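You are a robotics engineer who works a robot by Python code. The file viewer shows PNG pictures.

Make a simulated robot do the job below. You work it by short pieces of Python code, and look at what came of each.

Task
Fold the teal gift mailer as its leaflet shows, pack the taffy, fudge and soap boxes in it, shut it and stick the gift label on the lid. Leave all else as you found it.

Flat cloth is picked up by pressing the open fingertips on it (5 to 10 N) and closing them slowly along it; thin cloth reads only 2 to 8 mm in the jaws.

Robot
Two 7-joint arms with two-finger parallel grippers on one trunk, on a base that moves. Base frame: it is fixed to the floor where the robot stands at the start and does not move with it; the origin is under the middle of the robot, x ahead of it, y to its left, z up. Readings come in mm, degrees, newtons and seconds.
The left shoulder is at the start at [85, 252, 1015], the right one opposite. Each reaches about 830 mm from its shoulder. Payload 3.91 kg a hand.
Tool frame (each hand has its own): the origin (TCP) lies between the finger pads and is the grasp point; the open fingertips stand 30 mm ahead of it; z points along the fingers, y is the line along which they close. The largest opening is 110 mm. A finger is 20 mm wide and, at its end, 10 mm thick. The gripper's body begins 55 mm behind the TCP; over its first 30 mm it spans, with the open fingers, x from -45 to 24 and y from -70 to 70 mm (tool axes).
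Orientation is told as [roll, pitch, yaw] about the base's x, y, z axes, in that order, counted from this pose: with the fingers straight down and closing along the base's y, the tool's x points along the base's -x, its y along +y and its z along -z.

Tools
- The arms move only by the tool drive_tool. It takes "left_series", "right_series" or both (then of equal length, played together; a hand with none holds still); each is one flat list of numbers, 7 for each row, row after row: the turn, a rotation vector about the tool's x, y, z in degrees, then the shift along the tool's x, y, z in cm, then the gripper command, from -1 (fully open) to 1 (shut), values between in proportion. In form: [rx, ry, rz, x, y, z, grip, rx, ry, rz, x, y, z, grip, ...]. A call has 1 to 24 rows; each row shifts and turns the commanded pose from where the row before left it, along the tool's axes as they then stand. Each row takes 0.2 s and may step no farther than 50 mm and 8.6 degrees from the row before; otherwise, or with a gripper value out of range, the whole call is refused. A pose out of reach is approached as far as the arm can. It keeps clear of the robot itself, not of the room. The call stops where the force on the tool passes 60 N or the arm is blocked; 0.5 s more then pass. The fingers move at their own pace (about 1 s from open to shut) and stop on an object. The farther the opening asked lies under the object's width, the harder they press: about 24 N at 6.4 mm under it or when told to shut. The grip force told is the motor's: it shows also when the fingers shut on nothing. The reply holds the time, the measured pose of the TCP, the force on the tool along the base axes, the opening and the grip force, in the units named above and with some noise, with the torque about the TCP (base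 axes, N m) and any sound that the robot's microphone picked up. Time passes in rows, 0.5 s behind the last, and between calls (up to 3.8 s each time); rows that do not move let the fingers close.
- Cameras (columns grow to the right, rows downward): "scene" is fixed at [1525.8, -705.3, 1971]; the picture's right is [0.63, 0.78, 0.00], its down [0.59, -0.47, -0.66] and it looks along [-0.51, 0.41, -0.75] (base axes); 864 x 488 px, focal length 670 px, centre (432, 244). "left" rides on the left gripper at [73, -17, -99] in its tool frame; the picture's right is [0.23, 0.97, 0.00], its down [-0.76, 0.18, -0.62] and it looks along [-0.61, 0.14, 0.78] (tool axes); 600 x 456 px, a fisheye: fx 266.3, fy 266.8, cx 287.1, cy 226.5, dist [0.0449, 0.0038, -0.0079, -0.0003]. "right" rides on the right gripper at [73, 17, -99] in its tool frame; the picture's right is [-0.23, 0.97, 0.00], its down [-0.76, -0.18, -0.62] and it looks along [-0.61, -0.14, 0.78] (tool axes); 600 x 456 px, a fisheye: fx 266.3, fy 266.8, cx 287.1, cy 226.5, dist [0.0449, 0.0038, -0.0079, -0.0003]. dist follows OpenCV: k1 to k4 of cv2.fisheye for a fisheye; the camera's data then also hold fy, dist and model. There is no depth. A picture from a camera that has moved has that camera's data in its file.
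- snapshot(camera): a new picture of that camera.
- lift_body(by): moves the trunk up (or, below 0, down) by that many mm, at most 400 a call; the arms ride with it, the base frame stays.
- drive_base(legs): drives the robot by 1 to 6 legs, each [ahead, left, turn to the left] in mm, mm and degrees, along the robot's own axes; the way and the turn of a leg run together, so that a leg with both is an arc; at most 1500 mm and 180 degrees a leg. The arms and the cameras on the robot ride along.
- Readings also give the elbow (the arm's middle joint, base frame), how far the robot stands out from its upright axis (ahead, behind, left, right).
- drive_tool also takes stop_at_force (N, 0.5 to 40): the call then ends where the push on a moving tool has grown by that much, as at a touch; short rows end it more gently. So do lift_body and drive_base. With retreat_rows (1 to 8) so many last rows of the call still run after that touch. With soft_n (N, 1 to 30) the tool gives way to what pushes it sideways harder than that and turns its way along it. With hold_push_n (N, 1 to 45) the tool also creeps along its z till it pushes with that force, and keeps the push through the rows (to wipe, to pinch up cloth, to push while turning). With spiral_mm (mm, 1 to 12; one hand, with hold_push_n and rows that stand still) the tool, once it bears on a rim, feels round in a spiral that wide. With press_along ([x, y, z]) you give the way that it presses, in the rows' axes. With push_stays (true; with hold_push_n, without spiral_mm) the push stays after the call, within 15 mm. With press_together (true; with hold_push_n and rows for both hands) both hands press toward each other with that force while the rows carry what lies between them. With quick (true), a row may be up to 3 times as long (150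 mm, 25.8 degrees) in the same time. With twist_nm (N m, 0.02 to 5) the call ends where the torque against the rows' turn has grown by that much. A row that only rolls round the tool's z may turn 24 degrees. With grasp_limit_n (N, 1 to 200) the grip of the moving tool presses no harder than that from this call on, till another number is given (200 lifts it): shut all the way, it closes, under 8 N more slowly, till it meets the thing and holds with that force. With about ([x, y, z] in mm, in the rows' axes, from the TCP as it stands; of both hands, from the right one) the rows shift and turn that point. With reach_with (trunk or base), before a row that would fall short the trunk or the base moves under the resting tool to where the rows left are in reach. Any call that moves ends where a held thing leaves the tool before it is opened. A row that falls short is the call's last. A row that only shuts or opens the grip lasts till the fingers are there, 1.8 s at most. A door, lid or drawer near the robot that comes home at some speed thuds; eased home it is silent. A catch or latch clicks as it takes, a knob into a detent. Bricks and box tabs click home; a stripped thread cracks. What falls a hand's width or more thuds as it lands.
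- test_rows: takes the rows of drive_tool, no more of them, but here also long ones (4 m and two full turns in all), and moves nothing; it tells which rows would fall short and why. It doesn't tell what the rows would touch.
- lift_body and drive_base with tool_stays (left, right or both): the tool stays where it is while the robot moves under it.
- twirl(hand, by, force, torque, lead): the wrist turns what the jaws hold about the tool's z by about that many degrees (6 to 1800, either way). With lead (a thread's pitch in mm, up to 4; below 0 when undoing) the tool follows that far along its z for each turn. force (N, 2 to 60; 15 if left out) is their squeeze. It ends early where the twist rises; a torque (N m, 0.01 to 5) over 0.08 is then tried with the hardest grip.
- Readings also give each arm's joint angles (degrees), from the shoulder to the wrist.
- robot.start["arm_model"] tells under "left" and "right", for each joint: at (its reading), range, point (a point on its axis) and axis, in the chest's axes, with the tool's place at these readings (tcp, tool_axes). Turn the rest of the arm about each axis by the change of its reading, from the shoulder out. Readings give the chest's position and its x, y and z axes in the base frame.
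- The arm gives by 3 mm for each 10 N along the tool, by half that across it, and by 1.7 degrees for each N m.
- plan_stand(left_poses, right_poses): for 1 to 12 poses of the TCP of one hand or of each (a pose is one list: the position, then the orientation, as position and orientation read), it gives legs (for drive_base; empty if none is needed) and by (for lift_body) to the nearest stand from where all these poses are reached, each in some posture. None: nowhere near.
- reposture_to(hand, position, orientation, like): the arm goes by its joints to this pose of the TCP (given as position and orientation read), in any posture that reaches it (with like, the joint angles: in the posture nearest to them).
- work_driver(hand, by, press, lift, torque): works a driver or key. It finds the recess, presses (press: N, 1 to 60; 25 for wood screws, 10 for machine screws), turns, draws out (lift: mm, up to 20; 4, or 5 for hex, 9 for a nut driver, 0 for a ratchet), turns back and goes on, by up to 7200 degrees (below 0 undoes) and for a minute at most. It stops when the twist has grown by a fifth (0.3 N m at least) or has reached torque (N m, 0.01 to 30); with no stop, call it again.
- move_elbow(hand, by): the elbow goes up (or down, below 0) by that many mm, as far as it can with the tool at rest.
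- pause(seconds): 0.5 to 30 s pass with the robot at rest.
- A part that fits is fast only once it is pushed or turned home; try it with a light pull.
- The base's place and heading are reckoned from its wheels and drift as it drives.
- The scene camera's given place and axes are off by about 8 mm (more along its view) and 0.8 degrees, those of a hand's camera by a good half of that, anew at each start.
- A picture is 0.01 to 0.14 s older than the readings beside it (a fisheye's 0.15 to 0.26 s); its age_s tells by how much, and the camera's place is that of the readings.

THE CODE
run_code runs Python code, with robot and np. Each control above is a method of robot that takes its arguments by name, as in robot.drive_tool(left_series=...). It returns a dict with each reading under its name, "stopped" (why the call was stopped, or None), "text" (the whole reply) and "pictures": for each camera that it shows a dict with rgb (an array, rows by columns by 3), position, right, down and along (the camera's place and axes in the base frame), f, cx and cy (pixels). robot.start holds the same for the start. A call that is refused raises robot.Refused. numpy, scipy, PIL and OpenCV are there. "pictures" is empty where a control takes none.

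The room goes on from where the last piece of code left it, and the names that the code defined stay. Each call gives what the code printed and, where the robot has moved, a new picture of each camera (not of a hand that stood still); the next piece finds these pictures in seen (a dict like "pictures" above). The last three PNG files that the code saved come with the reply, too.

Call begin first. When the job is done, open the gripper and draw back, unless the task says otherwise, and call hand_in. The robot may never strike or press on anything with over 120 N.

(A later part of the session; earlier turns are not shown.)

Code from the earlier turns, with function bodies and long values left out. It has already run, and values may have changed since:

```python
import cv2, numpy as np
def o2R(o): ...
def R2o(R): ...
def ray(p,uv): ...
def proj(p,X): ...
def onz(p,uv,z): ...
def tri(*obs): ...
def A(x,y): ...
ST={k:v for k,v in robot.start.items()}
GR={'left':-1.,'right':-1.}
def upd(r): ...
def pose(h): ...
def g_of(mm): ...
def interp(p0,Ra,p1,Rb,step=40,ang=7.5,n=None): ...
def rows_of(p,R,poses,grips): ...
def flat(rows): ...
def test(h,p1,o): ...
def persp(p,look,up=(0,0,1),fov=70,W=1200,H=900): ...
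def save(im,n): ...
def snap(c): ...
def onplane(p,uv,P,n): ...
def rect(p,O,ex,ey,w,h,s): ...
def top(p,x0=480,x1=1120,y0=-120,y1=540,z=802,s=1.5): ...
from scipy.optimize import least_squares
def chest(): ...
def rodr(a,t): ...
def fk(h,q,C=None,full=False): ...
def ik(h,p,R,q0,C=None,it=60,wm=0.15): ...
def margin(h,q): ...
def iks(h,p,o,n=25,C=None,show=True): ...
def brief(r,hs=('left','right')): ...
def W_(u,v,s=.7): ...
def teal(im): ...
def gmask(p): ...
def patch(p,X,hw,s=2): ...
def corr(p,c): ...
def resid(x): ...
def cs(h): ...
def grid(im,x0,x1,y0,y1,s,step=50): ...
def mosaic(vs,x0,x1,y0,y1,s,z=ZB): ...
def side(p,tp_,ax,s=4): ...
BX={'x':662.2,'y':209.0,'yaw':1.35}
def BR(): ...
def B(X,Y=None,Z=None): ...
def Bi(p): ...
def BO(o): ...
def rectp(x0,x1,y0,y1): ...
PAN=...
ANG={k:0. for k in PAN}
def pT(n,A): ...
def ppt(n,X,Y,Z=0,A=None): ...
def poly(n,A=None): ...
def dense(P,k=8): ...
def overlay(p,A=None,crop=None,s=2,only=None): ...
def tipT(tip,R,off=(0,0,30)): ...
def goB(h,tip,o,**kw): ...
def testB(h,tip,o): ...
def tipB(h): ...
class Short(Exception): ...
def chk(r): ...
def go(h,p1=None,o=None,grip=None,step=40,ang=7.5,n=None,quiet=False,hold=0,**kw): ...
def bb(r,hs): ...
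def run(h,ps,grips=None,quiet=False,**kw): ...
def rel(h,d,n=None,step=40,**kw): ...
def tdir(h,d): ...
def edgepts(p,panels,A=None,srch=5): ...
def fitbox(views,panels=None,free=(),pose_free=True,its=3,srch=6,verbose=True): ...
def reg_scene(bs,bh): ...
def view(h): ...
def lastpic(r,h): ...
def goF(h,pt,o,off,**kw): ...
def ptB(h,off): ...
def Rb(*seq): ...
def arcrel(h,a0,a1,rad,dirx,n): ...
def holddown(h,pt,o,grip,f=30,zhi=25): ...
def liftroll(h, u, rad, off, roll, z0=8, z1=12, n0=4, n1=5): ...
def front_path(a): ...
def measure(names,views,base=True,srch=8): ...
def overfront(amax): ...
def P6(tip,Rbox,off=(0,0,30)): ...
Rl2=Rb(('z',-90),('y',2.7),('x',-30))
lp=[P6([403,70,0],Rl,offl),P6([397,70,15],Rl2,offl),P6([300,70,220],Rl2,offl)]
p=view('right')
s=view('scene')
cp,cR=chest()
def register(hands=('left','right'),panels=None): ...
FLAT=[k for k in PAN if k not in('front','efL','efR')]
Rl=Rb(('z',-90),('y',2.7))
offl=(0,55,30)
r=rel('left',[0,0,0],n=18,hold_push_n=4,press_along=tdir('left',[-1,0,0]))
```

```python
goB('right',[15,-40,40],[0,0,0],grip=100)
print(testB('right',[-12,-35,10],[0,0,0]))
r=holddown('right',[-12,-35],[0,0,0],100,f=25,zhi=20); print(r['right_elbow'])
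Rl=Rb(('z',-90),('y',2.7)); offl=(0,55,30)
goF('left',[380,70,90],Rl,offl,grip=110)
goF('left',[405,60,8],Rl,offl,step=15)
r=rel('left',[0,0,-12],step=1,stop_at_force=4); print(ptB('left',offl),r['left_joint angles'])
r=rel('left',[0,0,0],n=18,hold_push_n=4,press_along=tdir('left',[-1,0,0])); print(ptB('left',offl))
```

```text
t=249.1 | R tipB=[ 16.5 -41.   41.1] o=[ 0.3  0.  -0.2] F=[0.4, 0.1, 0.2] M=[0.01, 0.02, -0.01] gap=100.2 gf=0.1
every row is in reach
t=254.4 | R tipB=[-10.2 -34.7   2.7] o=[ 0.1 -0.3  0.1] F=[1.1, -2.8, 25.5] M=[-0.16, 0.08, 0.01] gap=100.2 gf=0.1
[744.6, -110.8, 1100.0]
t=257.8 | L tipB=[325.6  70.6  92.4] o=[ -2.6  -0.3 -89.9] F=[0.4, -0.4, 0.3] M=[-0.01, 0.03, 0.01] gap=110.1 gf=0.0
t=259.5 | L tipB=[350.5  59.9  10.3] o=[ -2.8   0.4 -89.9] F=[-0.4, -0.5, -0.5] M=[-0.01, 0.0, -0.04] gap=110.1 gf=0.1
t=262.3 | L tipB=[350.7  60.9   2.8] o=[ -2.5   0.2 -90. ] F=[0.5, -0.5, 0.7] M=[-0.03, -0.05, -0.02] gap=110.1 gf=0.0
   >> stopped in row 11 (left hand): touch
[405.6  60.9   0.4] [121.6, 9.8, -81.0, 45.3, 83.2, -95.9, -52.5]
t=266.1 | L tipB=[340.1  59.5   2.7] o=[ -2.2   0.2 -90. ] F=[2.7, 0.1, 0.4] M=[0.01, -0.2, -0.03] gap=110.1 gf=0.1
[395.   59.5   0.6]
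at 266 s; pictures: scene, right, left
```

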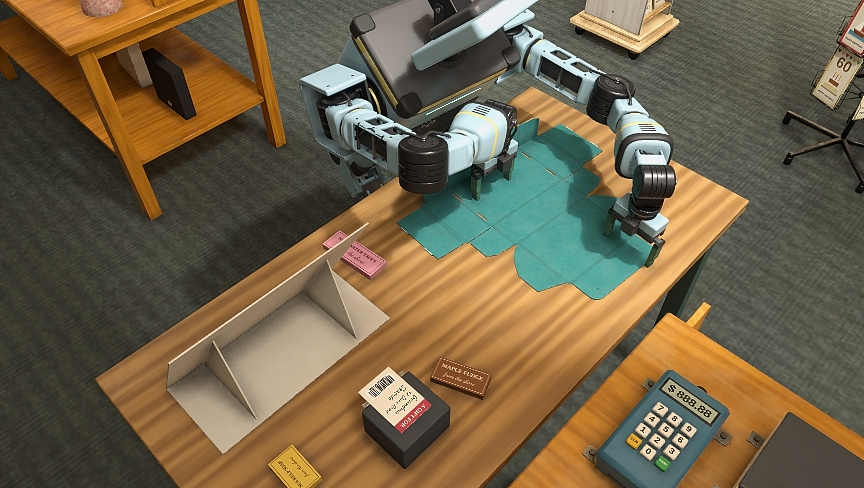

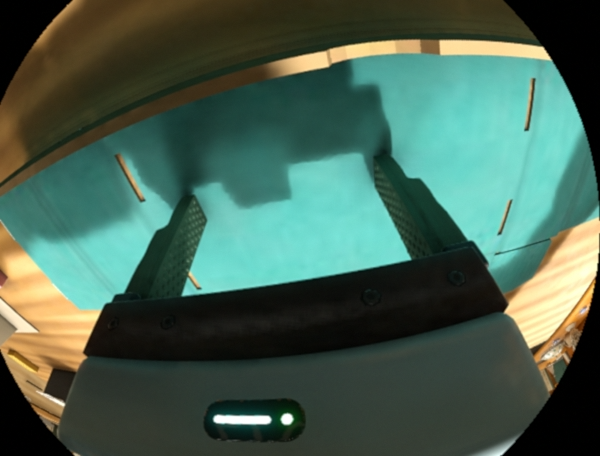

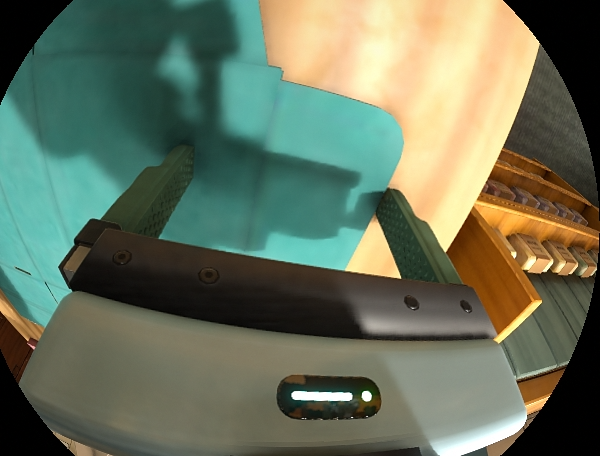

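```python
r=rel('left',[0,0,0],n=4,hold_push_n=4,press_along=tdir('left',[-1,0,0]))
ps=liftroll('left',[-1,0,0],314,(-8,55,30),32,z0=8,z1=14)
print(ps[-1][1][:,2])
r=run('left',ps,hold_push_n=4,press_along=tdir('left',[-1,0,0])); print(ptB('left',(10,55,30)),ptB('left',(-10,55,30)))
```

```text
t=267.1 | L tipB=[339.9  59.5   3. ] o=[ -2.5   0.2 -90. ] F=[5.2, 0.1, 0.8] M=[0.02, -0.22, -0.01] gap=110.1 gf=0.0
[-0.  -0.5 -0.8]
t=269.4 | L tipB=[339.9  60.3  11.2] o=[ -2.5 -31.5 -89.9] F=[4.0, 0.2, 0.0] M=[0.07, -0.11, 0.14] gap=110.1 gf=0.1
[394.8  67.7   4. ] [394.8  50.7  14.4]
at 269 s; pictures: scene, left
```

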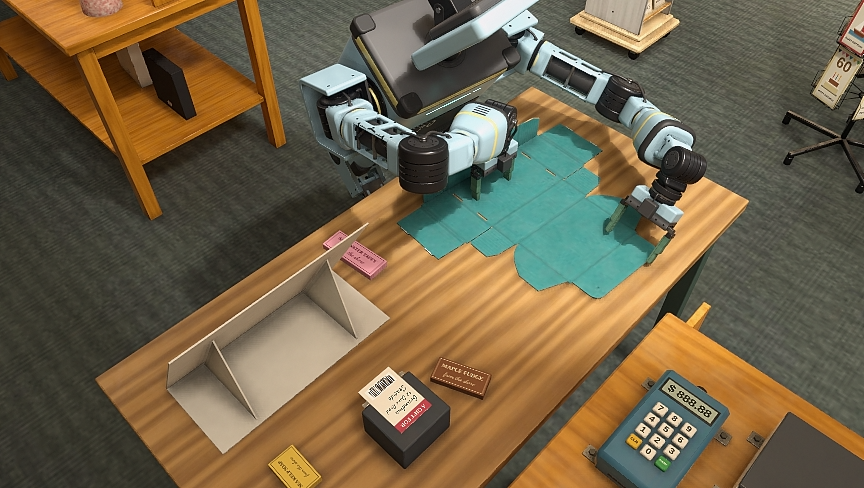

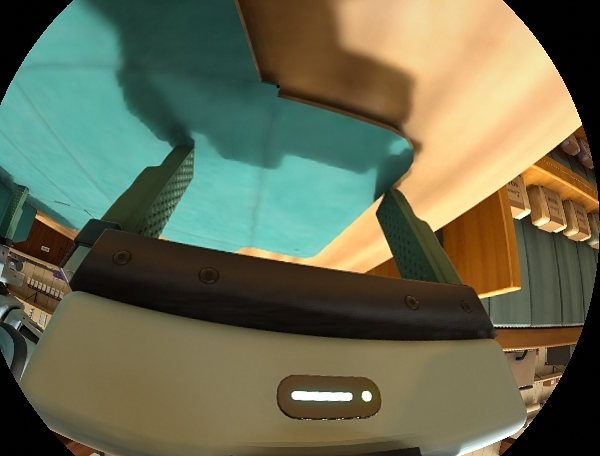

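```python
CH=['back','lid','tuck','ebL','ebR','wingL','wingR']
def chainfit(guess=None):
    if guess: ANG.update(guess)
    s=view('scene'); fitbox([s],panels=CH,free=['back','lid','tuck'],pose_free=False,srch=7,its=4); return s
r=run('left',arcrel('left',2.5,12,314,[-1,0,0],12),hold_push_n=3.2,press_along=tdir('left',[-1,0,0])); print(ptB('left',(10,55,30)))
s=chainfit({'back':7,'lid':6,'tuck':1})
if r['left_contact_force'][0]>1.5:
    r=run('left',arcrel('left',12,24,313,[-1,0,0],14),hold_push_n=3,press_along=tdir('left',[-1,0,0])); print(ptB('left',(10,55,30)))
    s=chainfit({'back':15,'lid':12,'tuck':2})
save(overlay(s,crop=(370,60,720,320),s=3),'a.png')
```

```text
t=272.3 | L tipB=[333.5  59.5  64.7] o=[ -2.9 -31.8 -89.7] F=[0.4, 0.3, 0.5] M=[0.01, 0.0, 0.0] gap=110.1 gf=0.1
[388.4  66.8  57.1]
fit {'x': 663.79, 'y': 208.06, 'yaw': 2.5} {'back': 0.7, 'lid': -0.8, 'tuck': 39.1} n [90] med 0.21
at 272 s; pictures: scene, left, a.png
```

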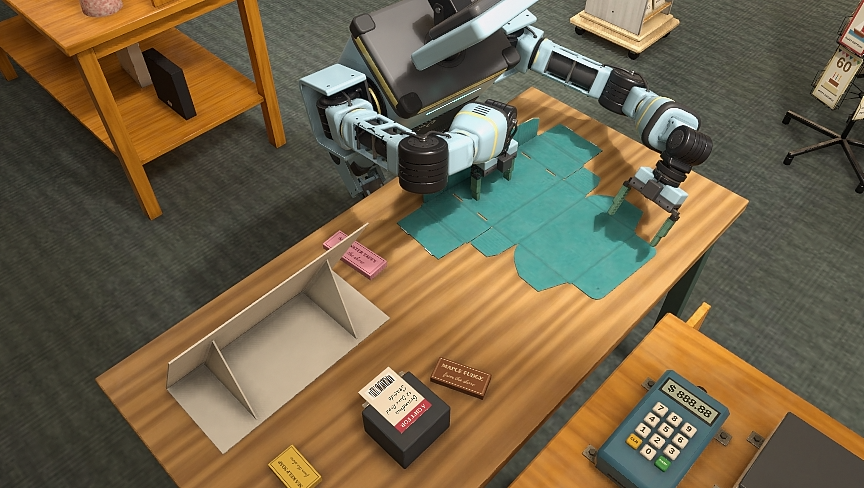

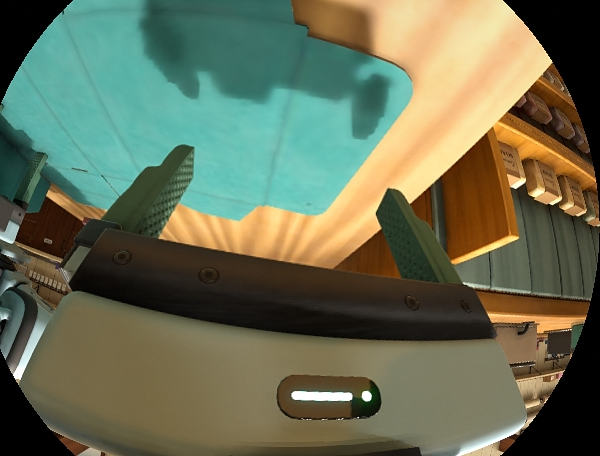

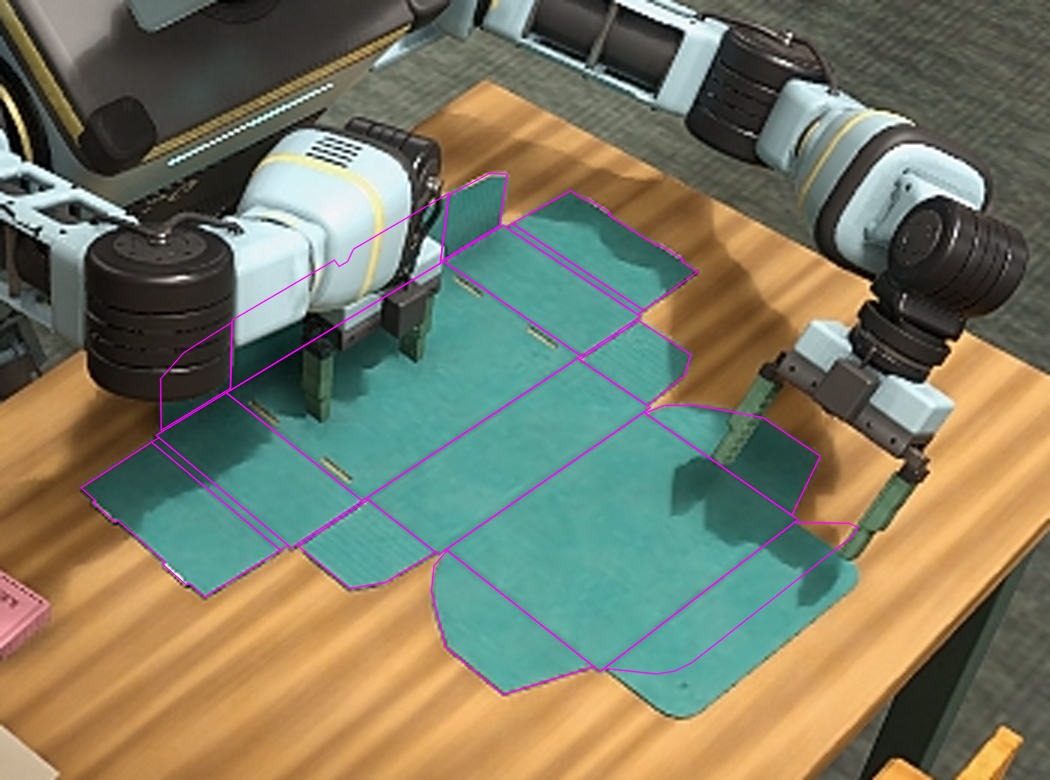

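```python
ANG.update(back=0,lid=0,tuck=0)
def spiral(h,a0,a1,r0,r1,dirx,n):
    p0,R=pose(h); u=np.array(dirx,float)
    f=lambda a,rad: -u*rad*np.cos(np.radians(a))+np.array([0,0,rad*np.sin(np.radians(a))])
    return [(p0+BR()@(f(a,rd)-f(a0,r0)),R) for a,rd in zip(np.linspace(a0,a1,n+1)[1:],np.linspace(r0,r1,n+1)[1:])]
def engage(h,pt,Rbox,off,u,f=5,n=14):
    goF(h,[pt[0],pt[1],8],Rbox,off,step=12,quiet=True)
    rel(h,[0,0,-12],step=1,stop_at_force=4,quiet=True)
    for k in range(3):
        r=rel(h,[0,0,0],n=n if k==0 else 5,hold_push_n=f,press_along=tdir(h,u),quiet=True)
        F=-(BR().T@r[h+'_contact_force'])@np.array(u,float)
        if F>f*.7: break
    bb(r,(h,)); print('pad',ptB(h,off),'F',round(F,1)); return F
goF('left',[402,60,55],Rl,offl)
F=engage('left',[401,60],Rl,offl,[-1,0,0])
U=[-1,0,0]
if F>3:
    r=run('left',liftroll('left',U,314,(-9,55,30),34,z0=9,z1=16),hold_push_n=5.5,press_along=tdir('left',U)); print(ptB('left',(10,55,30)))
    for a0,a1,r0,r1 in[(3,8,314,313.5),(8,14,313.5,312.7),(14,22,312.7,311.5)]:
        if r['left_contact_force'][0]<1.5: break
        r=run('left',spiral('left',a0,a1,r0,r1,U,10),hold_push_n=5.5,press_along=tdir('left',U)); print(ptB('left',(10,55,30)))
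        s=chainfit({'back':a1*.55,'lid':a1*.55,'tuck':1})
    save(overlay(s,crop=(370,60,720,320),s=3),'a.png')
```

```text
t=273.9 | L tipB=[347.5  62.4  57.3] o=[ -2.6   0.4 -90.1] F=[0.9, -0.6, -0.2] M=[0.0, -0.01, -0.04] gap=110.1 gf=0.0
t=280.8 | L tipB=[339.5  58.4   3.2] o=[ -2.4   0.  -90. ] F=[6.0, -0.2, 1.1] M=[0.01, -0.19, 0.0] gap=110.0 gf=0.1
pad [394.5  58.4   0.9] F 6.0
t=283.1 | L tipB=[338.7  58.7  13.9] o=[ -2.7 -34.1 -89.4] F=[4.8, 0.5, -0.5] M=[0.03, -0.06, 0.16] gap=110.0 gf=0.1
[393.6  66.1   6.1]
t=285.4 | L tipB=[336.3  59.8  39.5] o=[ -2.6 -34.  -89.3] F=[4.8, 0.1, 0.4] M=[0.01, -0.13, 0.06] gap=110.0 gf=0.1
[391.2  67.4  31.8]
fit {'x': 663.79, 'y': 208.06, 'yaw': 2.5} {'back': 4.5, 'lid': 3.9, 'tuck': 1.8} n [91] med 0.16
t=287.8 | L tipB=[330.3  59.3  71.8] o=[ -2.8 -34.  -89.4] F=[2.9, 0.9, 0.6] M=[0.02, -0.08, 0.1] gap=110.0 gf=0.0
[385.1  66.6  63.9]
fit {'x': 663.79, 'y': 208.06, 'yaw': 2.5} {'back': 8.0, 'lid': 7.5, 'tuck': 1.0} n [82] med 0.15
t=290.2 | L tipB=[317.   58.2 113.2] o=[ -2.9 -33.9 -89.5] F=[2.4, 0.5, -0.9] M=[0.02, -0.08, 0.02] gap=110.0 gf=0.0
[371.9  65.4 105.3]
fit {'x': 663.79, 'y': 208.06, 'yaw': 2.5} {'back': 13.3, 'lid': 10.2, 'tuck': 2.6} n [72] med 0.13
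at 290 s; pictures: scene, left, a.png
```

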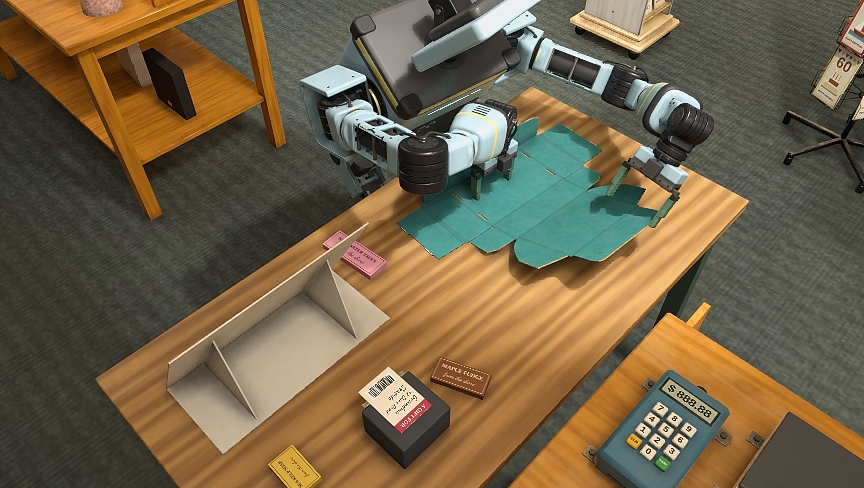

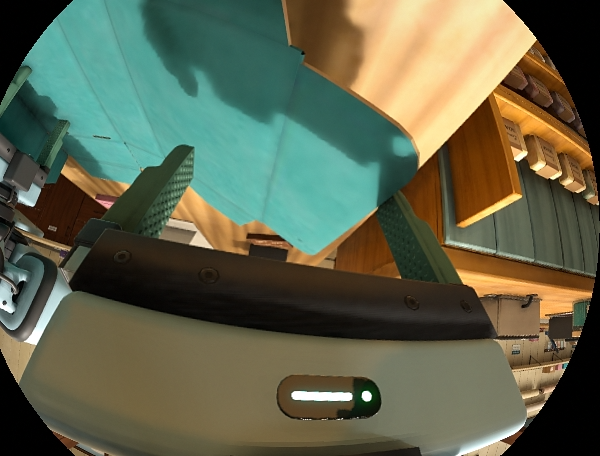

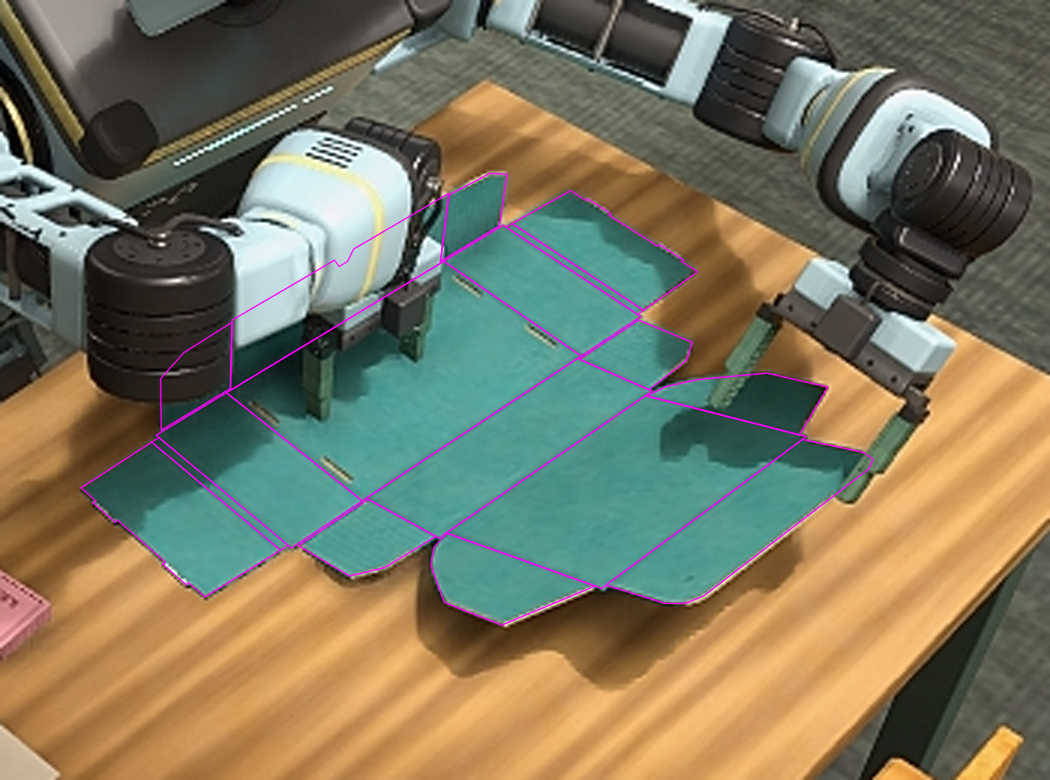

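```python
print(ppt('tuck',396.7,60,-1.3))
for a0,a1,r0,r1 in[(21.8,30,312.2,311),(30,40,311,310),(40,52,310,309.3)]:
    r=run('left',spiral('left',a0,a1,r0,r1,U,10)); print(ptB('left',(10,55,30)))
    s=chainfit({'back':a1-11,'lid':14,'tuck':3}); print(ppt('tuck',396.7,60,-1.3))
    if ANG['back']+.75*ANG['lid']<a1-5: break
save(overlay(s,crop=(370,20,720,320),s=3),'a.png')
```

```text
[374.4  60.  114.3]
t=292.5 | L tipB=[298.7  58.6 153.4] o=[ -2.8 -34.1 -89.6] F=[2.1, -0.4, 1.2] M=[-0.02, -0.04, 0.0] gap=110.0 gf=0.0
[353.6  65.8 145.6]
fit {'x': 663.79, 'y': 208.06, 'yaw': 2.5} {'back': 16.3, 'lid': 16.1, 'tuck': 5.0} n [63] med 0.13
[354.2  60.  152.8]
t=294.9 | L tipB=[265.4  58.9 196.8] o=[ -2.9 -33.9 -89.4] F=[2.5, 1.0, -0.2] M=[-0.04, -0.01, 0.04] gap=110.0 gf=0.0
[320.3  66.3 188.9]
fit {'x': 663.79, 'y': 208.06, 'yaw': 2.5} {'back': 21.8, 'lid': 31.4, 'tuck': -24.4} n [62] med 0.21
[318.3  60.  193.2]
t=297.3 | L tipB=[218.7  58.7 240. ] o=[ -2.9 -33.9 -89.4] F=[0.9, 0.3, 1.2] M=[-0.03, -0.03, 0.01] gap=110.0 gf=0.0
[273.5  66.  232.1]
fit {'x': 663.79, 'y': 208.06, 'yaw': 2.5} {'back': -331.0, 'lid': 568.1, 'tuck': -184.1} n [109] med 0.81
[111.4  60.  -36.4]
at 297 s; pictures: scene, left, a.png
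```

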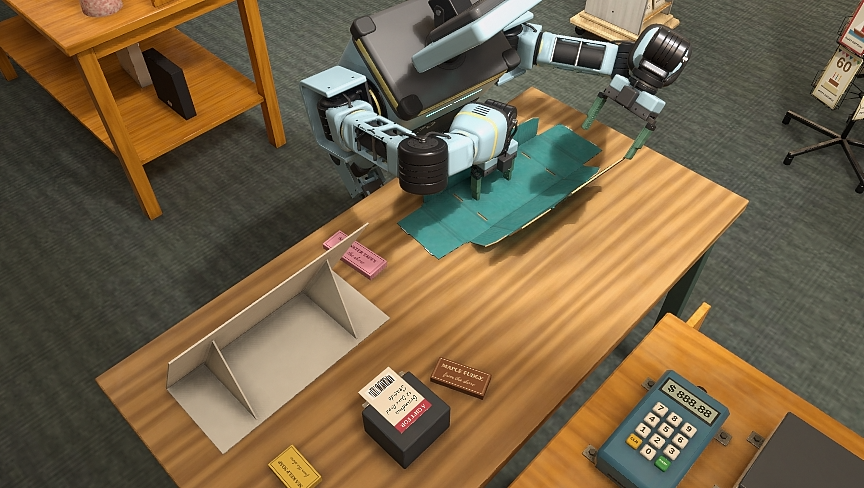

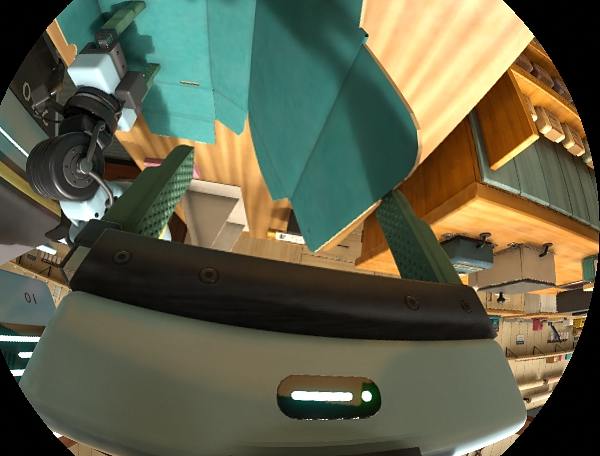

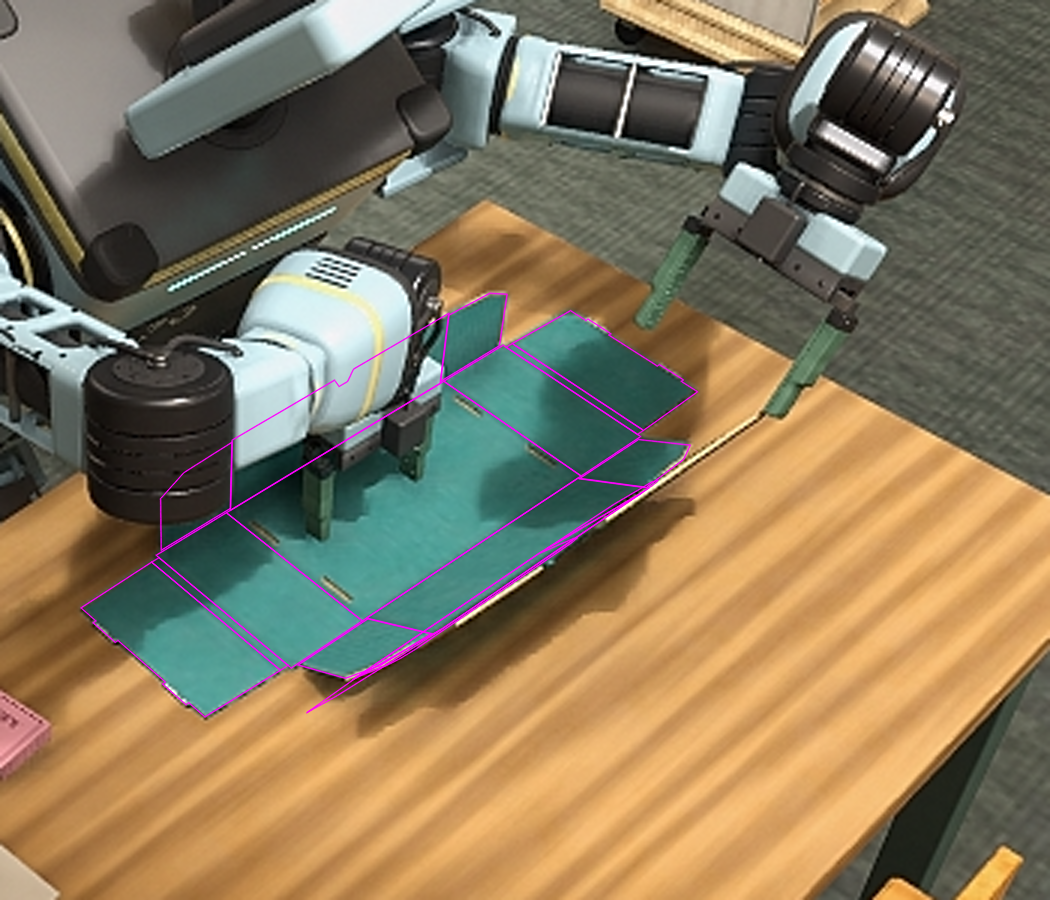

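```python
def fitbox(views,panels=None,free=(),pose_free=True,its=3,srch=6,verbose=True,lim=10):
    panels=panels or list(PAN)
    for it in range(its):
        E=[(p,edgepts(p,panels,srch=srch if it==0 else 4)) for p in views]
        x0=np.r_[[BX['x'],BX['y'],BX['yaw']],[ANG[k] for k in free]]
        def setx(x):
            if pose_free: BX['x'],BX['y'],BX['yaw']=map(float,x[:3])
            for k,v in zip(free,x[3:]): ANG[k]=float(v)
        def f(x):
            setx(x); T={n:pT(n,ANG) for n in panels}; r=[]
            for p,e in E:
                if not e: continue
                X=B(np.array([T[n][0]@np.r_[q,0]+T[n][1] for n,q,_,_ in e]))
                r+=list(((proj(p,X)-np.array([z[3] for z in e]))*np.array([z[2] for z in e])).sum(1))
            return np.r_[r,(x-x0)*.15]
        s=least_squares(f,x0,loss='soft_l1',f_scale=.7,bounds=(x0-lim,x0+lim)); r=f(s.x)
    if verbose: print('fit',{k:round(v,2) for k,v in BX.items()},{k:round(ANG[k],1) for k in free},'n',[len(e) for _,e in E],'med',np.median(np.abs(r)).round(2))
def fitpts(obs,free,pose_free=False):
    x0=np.r_[[BX['x'],BX['y'],BX['yaw']],[ANG[k] for k in free]]
    def f(x):
        if pose_free: BX['x'],BX['y'],BX['yaw']=map(float,x[:3])
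        for k,v in zip(free,x[3:]): ANG[k]=float(v)
        return np.r_[np.ravel([proj(p,B(ppt(n,X,Y)))[0]-uv for n,X,Y,p,uv in obs]),(x-x0)*.03]
    s=least_squares(f,x0,loss='soft_l1',f_scale=2); r=f(s.x)[:2*len(obs)].reshape(-1,2)
    print('pts',{k:round(v,2) for k,v in BX.items()},{k:round(ANG[k],1) for k in free},'res',np.linalg.norm(r,axis=1))
ANG.update(back=29,lid=28,tuck=4)
p=view('left'); s=view('scene')
fitbox([p,s],panels=CH,free=['back','lid','tuck'],pose_free=False,srch=8)
print(ppt('tuck',396.7,60,-1.3))
save(overlay(p,only=CH),'a.png')
```

```text
fit {'x': 663.79, 'y': 208.06, 'yaw': 2.5} {'back': 29.1, 'lid': 30.0, 'tuck': 5.0} n [67, 74] med 0.68
[268.4  60.  242.9]
at 297 s; pictures: a.png
```

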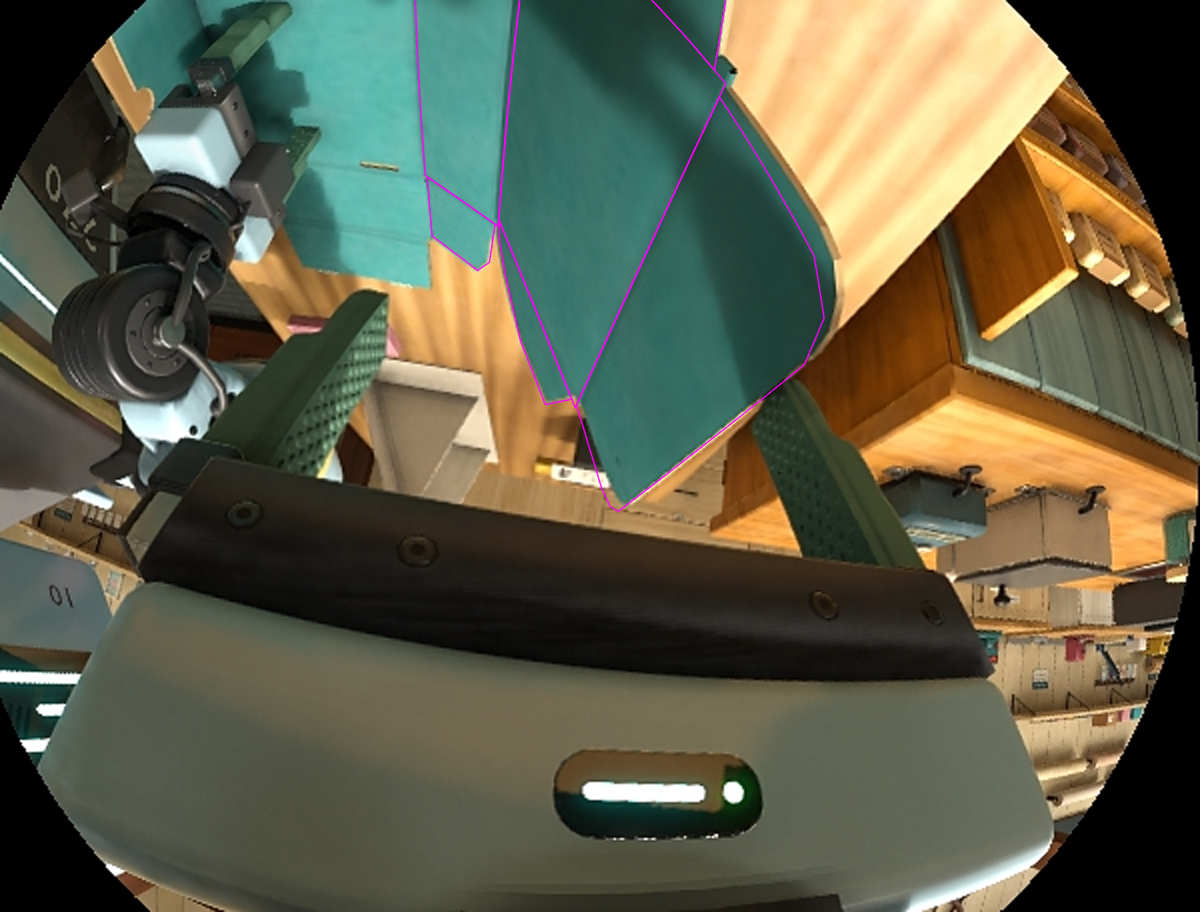

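```python
def testps(h,ps):
    p0,Ra=pose(h); rows=rows_of(p0,Ra,ps,GR[h])
    if len(rows)>24:
        idx=np.unique(np.linspace(0,len(ps)-1,24).round().astype(int)); rows=rows_of(p0,Ra,[ps[i] for i in idx],GR[h])
    return robot.test_rows(**{h+'_series':flat(rows)})['text']
print(testps('left',spiral('left',51.3,95,305.5,305.5,U,20)))
for a0,a1 in[(51.3,65),(65,80)]:
    r=run('left',spiral('left',a0,a1,305.5,305.5,U,10)); print(ptB('left',(10,55,30)))
    ANG.update(back=a1-22,lid=28,tuck=3); p=view('left'); s=view('scene')
    fitbox([p,s],panels=CH,free=['back','lid','tuck'],pose_free=False,srch=8)
save(overlay(s,crop=(370,20,720,320),s=3),'a.png')
```

```text
every row is in reach
t=299.6 | L tipB=[156.3  60.2 280.1] o=[ -2.6 -34.1 -89.5] F=[1.0, -0.9, -0.1] M=[-0.05, -0.04, -0.01] gap=110.0 gf=0.1
[211.2  67.6 272.4]
fit {'x': 663.79, 'y': 208.06, 'yaw': 2.5} {'back': 36.9, 'lid': 28.9, 'tuck': 26.8} n [11, 111] med 0.27
t=302.1 | L tipB=[ 80.1  60.5 304.1] o=[ -3.  -34.1 -89.4] F=[0.9, 0.1, 0.6] M=[-0.01, -0.02, 0.03] gap=110.0 gf=0.0
[134.9  67.8 296.1]
fit {'x': 663.79, 'y': 208.06, 'yaw': 2.5} {'back': 60.6, 'lid': 21.4, 'tuck': 1.7} n [0, 27] med 0.27
at 302 s; pictures: scene, left, a.png
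```

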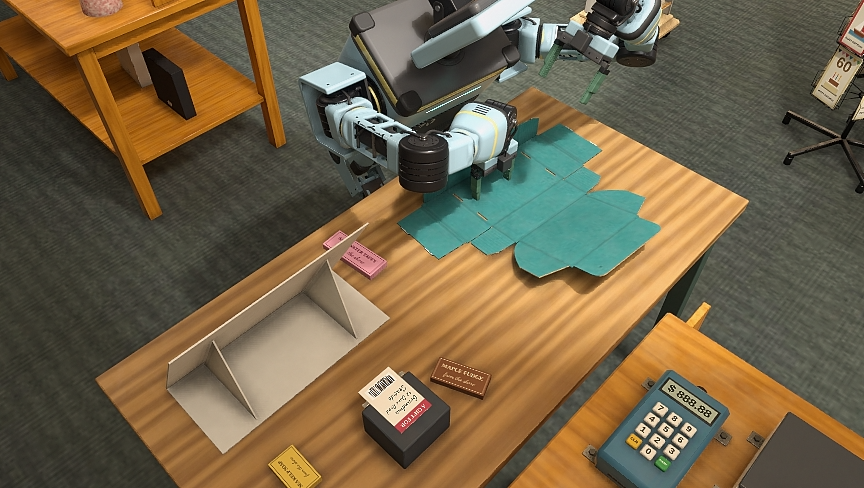

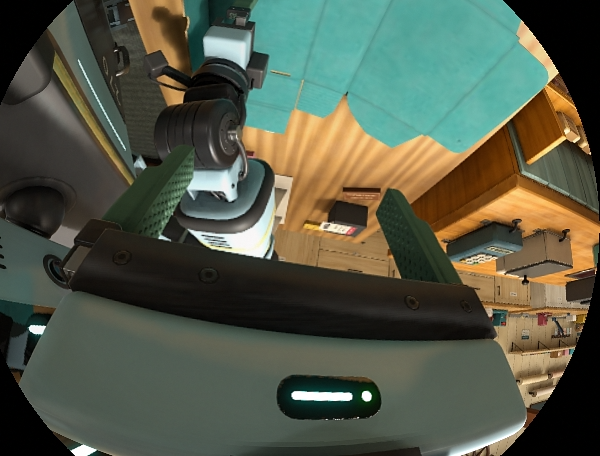

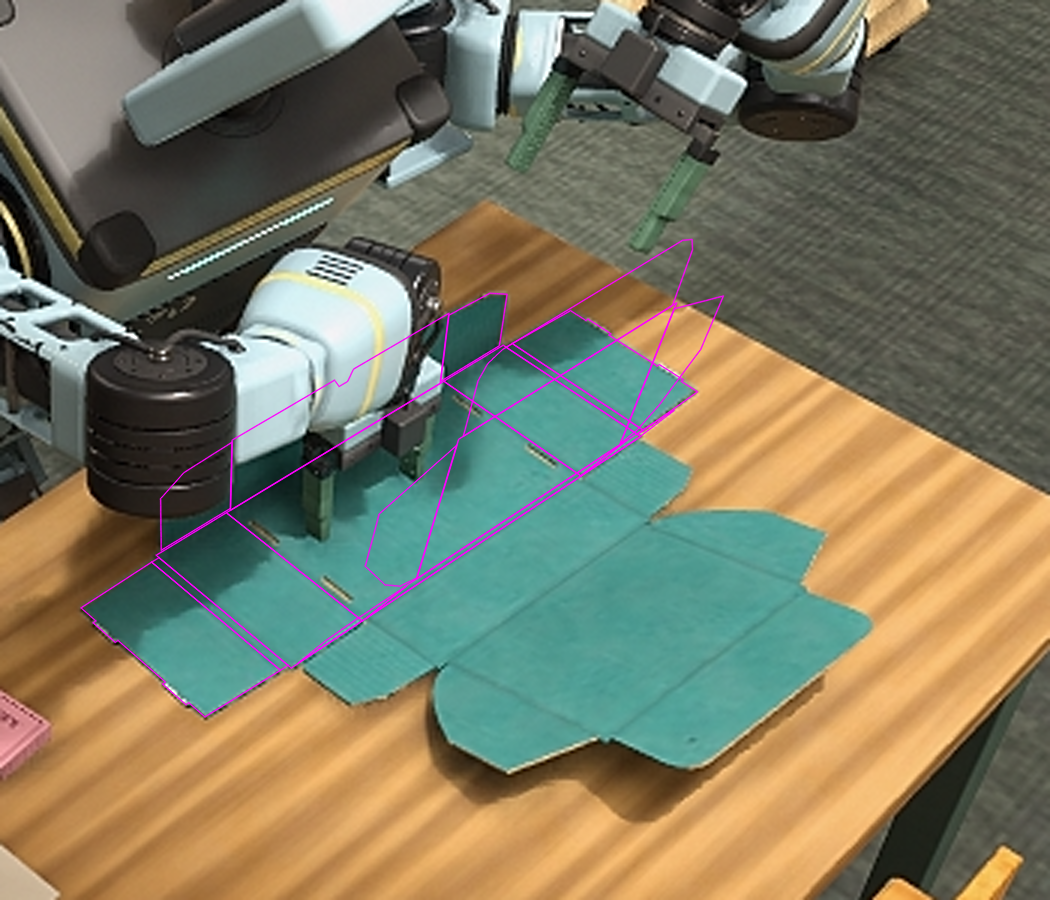

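```python
s=view('scene')
def Sx(u,v): return (370+u/3-.33,20+v/3-.33)
ANG.update(back=5,lid=10,tuck=1)
fitpts([('wingR',291,-188.2,s,Sx(509,772)),('lid',323.2,-117.7,s,Sx(599,738)),('wingL',291,188.2,s,Sx(826,535)),('lid',163.2,-117.7,s,Sx(441,668)),('lid',163.2,117.7,s,Sx(650,521))],['back','lid'])
fitbox([s],panels=CH,free=['back','lid','tuck'],pose_free=False)
print(ppt('tuck',396.7,60),ppt('lid',323.2,60))
save(overlay(s,crop=(370,20,720,320),s=3),'a.png')
```

```text
pts {'x': 663.79, 'y': 208.06, 'yaw': 2.5} {'back': 5.2, 'lid': 11.9} res [1.7 1.6 0.6 2.3 2.5]
fit {'x': 663.79, 'y': 208.06, 'yaw': 2.5} {'back': 6.2, 'lid': 10.6, 'tuck': -0.2} n [102] med 0.14
[386.3  60.   76.9] [315.9  60.   55.9]
at 302 s; pictures: a.png
```

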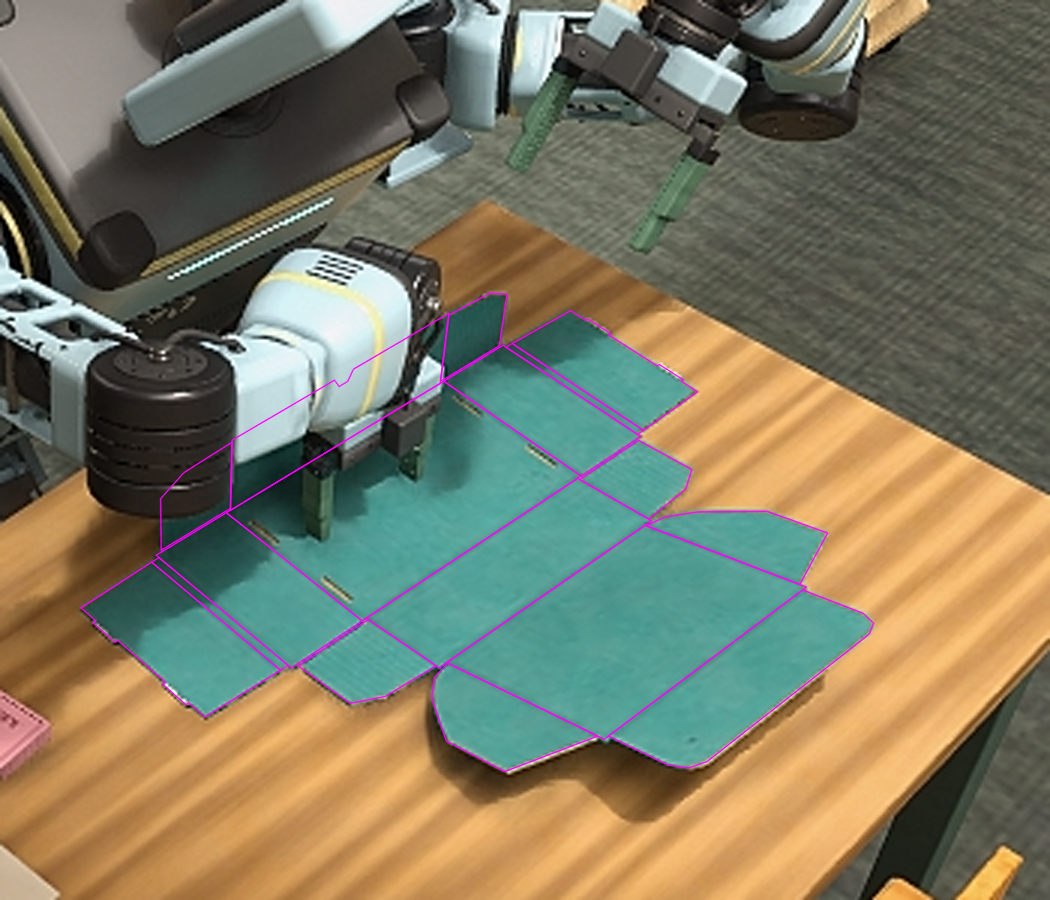

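```python
def iktraj(h,poses,q=None,C=None,show=True):
    q=np.array(ST[h+'_joint angles'] if q is None else q); out=[]
    for p,R in poses:
        q,e,a=ik(h,p,R,q,C,it=30); el=fk(h,q,C,True)[2]; out.append(q)
        if show: print(h[0],Bi(p+R@[0,0,30]).round(0),q.round(0),'err',round(e),round(a),'elbow',el[3].round(0),'wrist',el[5].round(0))
    return out
def PB(tip,Rbox,off=(0,0,30)):
    R=BR()@Rbox; return (tipT(B(tip),R,off),R)
Rh=Rb(('z',90),('x',-72)); print(Rh.round(2))
for tip in([345,105,35],[130,118,45],[35,118,55]):
    p_,R_=PB(tip,Rh); print(tip); iks('left',p_,R_)
print(ST['left_joint angles'])
```

```text
[[-0.  -1.   0. ]
 [-0.3  0.  -0.9]
 [ 0.9 -0.  -0.3]]
[345, 105, 35]
left [115.  37. -96.  52. -13.  70. -98.] margin 45 elbow [698. 584. 975.]
left [ 98.  33. -54.  52. -48.  78. -84.] margin 37 elbow [688. 570. 909.]
left [ 89.  24. -22.  52. -76.  90. -78.] margin 25 elbow [688. 530. 867.]
left [ 87.  18.  -9.  52.  91. -96. 103.] margin 19 elbow [692. 503. 855.]
left [ 131.   31. -137.   52. -156.  -71.   65.] margin 8 elbow [ 717.  559. 1035.]
left [ 129.   -7.  130.   52.  117.  109. -128.] margin 6 elbow [ 753.  392. 1029.]
left [ 127.   -8.  124.   52.  -58. -112.   53.] margin 3 elbow [ 753.  385. 1019.]
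[130, 118, 45]
left [110.  73. -94. 114. -23.  44. -91.] margin 30 elbow [539. 717. 991.]
left [ 60.  63. -31. 114. -50.  57. -68.] margin 30 elbow [514. 696. 885.]
left [ 49.  42.  -6. 114. -69.  77. -56.] margin 30 elbow [510. 628. 790.]
left [ 49.  40.  -4. 114. 110. -79. 125.] margin 30 elbow [511. 620. 783.]
left [ -14.  136.    7.  114. -138.  -52.   32.] margin 11 elbow [ 621.  634. 1161.]
left [ 153.  -10.  146.  114.  -94. -107.    7.] margin 1 elbow [ 722.  363. 1159.]
left [-56. 107.  71. 114. 164. -43.  83.] margin 0 elbow [ 546.  716. 1012.]
[35, 118, 55]
left [106.  87. -93. 133. -26.  38. -90.] margin 11 elbow [ 465.  737. 1007.]
left [ 30.  75. -10. 133. -45.  47. -72.] margin 11 elbow [442. 728. 932.]
left [-27.  95.  38. 133. -20.  36. -97.] margin 11 elbow [ 473.  736. 1026.]
left [ 30.  42.   9. 133. -69.  77. -50.] margin 11 elbow [430. 633. 777.]
left [  -1.  127.   -5.  133. -143.  -42.   28.] margin 11 elbow [ 558.  674. 1169.]
left [ 29.  46.   8. 133. 113. -74. 128.] margin 11 elbow [428. 647. 791.]
left [-33.  95.  45. 133. 159. -37.  85.] margin 5 elbow [ 472.  737. 1022.]
left [ 157.   -9.  146.  133. -102. -103.   -9.] margin 1 elbow [ 711.  372. 1183.]
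[128.5, 39.2, -43.3, 109.3, 120.8, -100.3, -3.5]
at 302 s; pictures: none, as the robot has not moved
```

```python
def through(h,wps,step=40,ang=7.5):
    p,R=pose(h); out=[]
    for q,Q in wps: out+=interp(p,R,q,Q,step,ang); p,R=q,Q
    return out
Rh=Rb(('z',90),('x',-72))
wps=[PB([220,200,250],Rb(('z',-30),('x',-45))),PB([270,230,200],Rb(('z',40),('x',-60))),PB([330,240,130],Rh),PB([350,170,45],Rh),PB([350,100,35],Rh)]
ps=through('left',wps); _=iktraj('left',ps[::3]+ps[-1:]); print(testps('left',ps))
```

```text
l [ 95.  76. 298.] [131.  45. -49. 108. 124. -96.  -4.] err 0 0 elbow [ 668.  625. 1070.] wrist [ 761.  416. 1277.]
l [142. 122. 280.] [127.  51. -52. 101. 124. -95.   2.] err 0 0 elbow [ 645.  652. 1053.] wrist [ 805.  476. 1250.]
l [188. 169. 262.] [124.  55. -54.  92. 124. -95.   9.] err 0 0 elbow [ 631.  664. 1041.] wrist [ 844.  535. 1223.]
l [225. 203. 245.] [122.  55. -54.  83. 124. -96.  19.] err 0 0 elbow [ 630.  666. 1032.] wrist [ 876.  580. 1197.]
l [239. 212. 230.] [118.  55. -53.  79. 126. -95.  35.] err 0 0 elbow [ 632.  664. 1018.] wrist [ 894.  601. 1168.]
l [254. 221. 215.] [114.  54. -50.  75. 127. -95.  51.] err 0 0 elbow [ 634.  662. 1003.] wrist [ 908.  621. 1139.]
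l [270. 230. 200.] [109.  53. -46.  71. 127. -93.  68.] err 0 0 elbow [634. 660. 985.] wrist [ 915.  640. 1110.]
l [295. 234. 170.] [105.  48. -43.  61. 127. -96.  82.] err 0 0 elbow [652. 640. 966.] wrist [ 945.  654. 1062.]
l [321. 238. 140.] [103.  42. -39.  49. 125. -98.  96.] err 0 0 elbow [670. 616. 952.] wrist [ 968.  667. 1014.]
l [343. 193.  73.] [ 98.  34. -36.  44. 119. -94.  97.] err 0 0 elbow [685. 581. 918.] wrist [989. 625. 941.]
l [350. 100.  35.] [ 93.  26. -34.  50. 113. -85. 100.] err 0 0 elbow [692. 540. 883.] wrist [1000.  532.  903.]
l [350. 100.  35.] [ 92.  26. -31.  50. 111. -86. 100.] err 0 0 elbow [692. 537. 881.] wrist [1000.  532.  903.]
every row is in reach
at 302 s; pictures: scene
```

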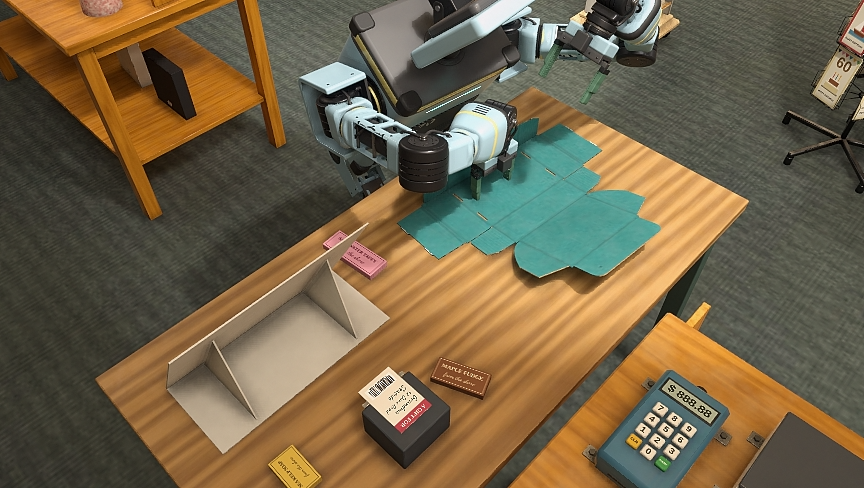

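```python
GR['left']=1.0
r=run('left',through('left',wps[:3])); print(r['left_elbow'],r['left_joint angles'])
if r['left_elbow'][2]<1000:
    r=upd(robot.move_elbow(hand='left',by=1000-r['left_elbow'][2])); print(r['left_elbow'],r['left_joint angles'])
r=goB('left',[362,160,45],Rh); print(r['left_elbow'],r['left_joint angles'])
```

```text
t=308.3 | L tipB=[330.6 239.2 128.9] o=[ 0.2 72.4 89.8] F=[-0.4, 0.3, -0.4] M=[-0.01, -0.01, 0.04] gap=0.0 gf=17.8
[674.5, 620.7, 974.4] [111.0, 44.3, -61.1, 43.9, 141.9, -93.6, 95.3]
[671.0, 624.7, 998.2] [118.7, 46.0, -81.4, 43.8, 156.4, -90.4, 89.8]
t=310.5 | L tipB=[359.6 160.7  44. ] o=[ 0.2 72.1 89.9] F=[-0.4, -0.2, -0.4] M=[0.03, -0.01, 0.01] gap=0.0 gf=17.3
[702.6, 564.8, 944.0] [106.7, 33.1, -65.6, 35.9, 141.9, -86.5, 87.2]
at 310 s; pictures: scene, left
```

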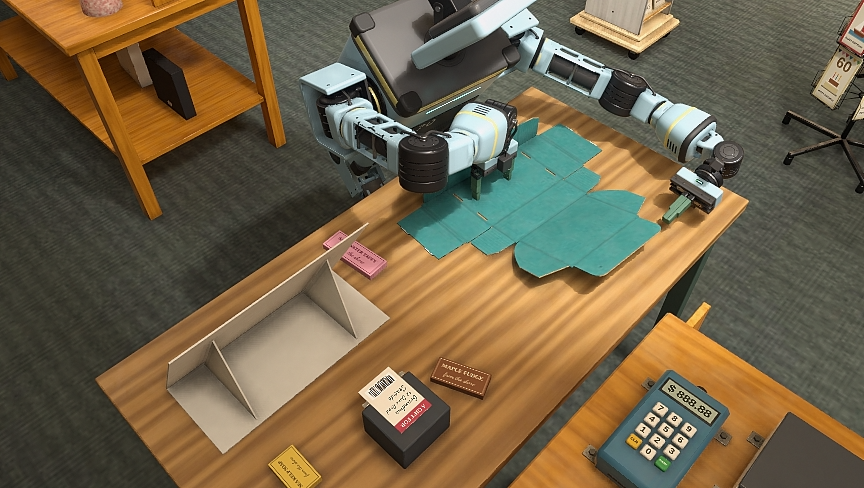

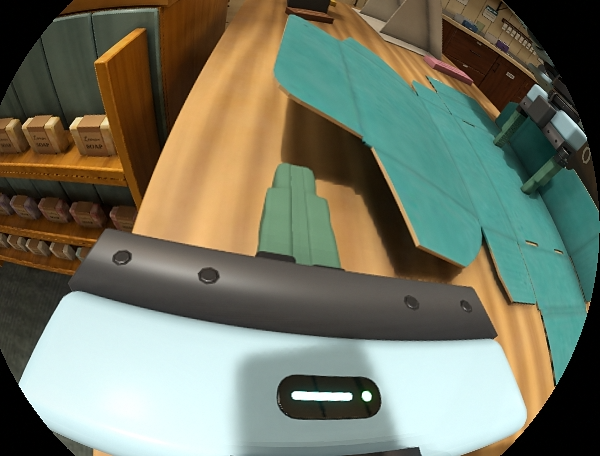

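```python
Rh2=Rb(('z',90),('x',-82))
goB('left',[322,150,30],Rh,step=15)
goB('left',[320,110,30],Rh,step=10)
r=run('left',through('left',[PB([300,110,58],Rb(('z',90),('x',-78))),PB([270,111,75],Rh2)],step=8)); print(r['left_elbow'])
ANG.update(back=17,lid=18,tuck=0); p=view('left'); s=view('scene')
fitbox([s],panels=CH,free=['back','lid','tuck'],pose_free=False,srch=8)
save(overlay(s,crop=(370,20,720,320),s=3),'a.png')
```

```text
t=311.5 | L tipB=[322.3 150.6  29.9] o=[-0.2 72.  90.2] F=[0.1, -0.9, -0.1] M=[-0.02, 0.03, -0.01] gap=0.0 gf=18.1
t=312.9 | L tipB=[321.2 109.2  29.8] o=[-0.3 71.8 89.7] F=[-0.9, 0.2, 0.5] M=[0.03, -0.03, 0.02] gap=0.0 gf=17.8
t=315.0 | L tipB=[291.9 112.9  68.4] o=[ 2.4 79.7 92.5] F=[-0.1, -1.2, -0.6] M=[-0.02, -0.02, 0.01] gap=0.0 gf=17.6
   >> stops so far: 1, the hardest at 78 N / stopped in row 9 (right hand): the force on the tool passed its limit at 78 N (the readings are from after the stop); the commanded pose is now the measured one
[639.7, 629.2, 904.0]
fit {'x': 663.79, 'y': 208.06, 'yaw': 2.5} {'back': 14.8, 'lid': 15.4, 'tuck': 4.1} n [51] med 1.62
at 315 s; hardest force stop 78 N; pictures: scene, left, a.png
```

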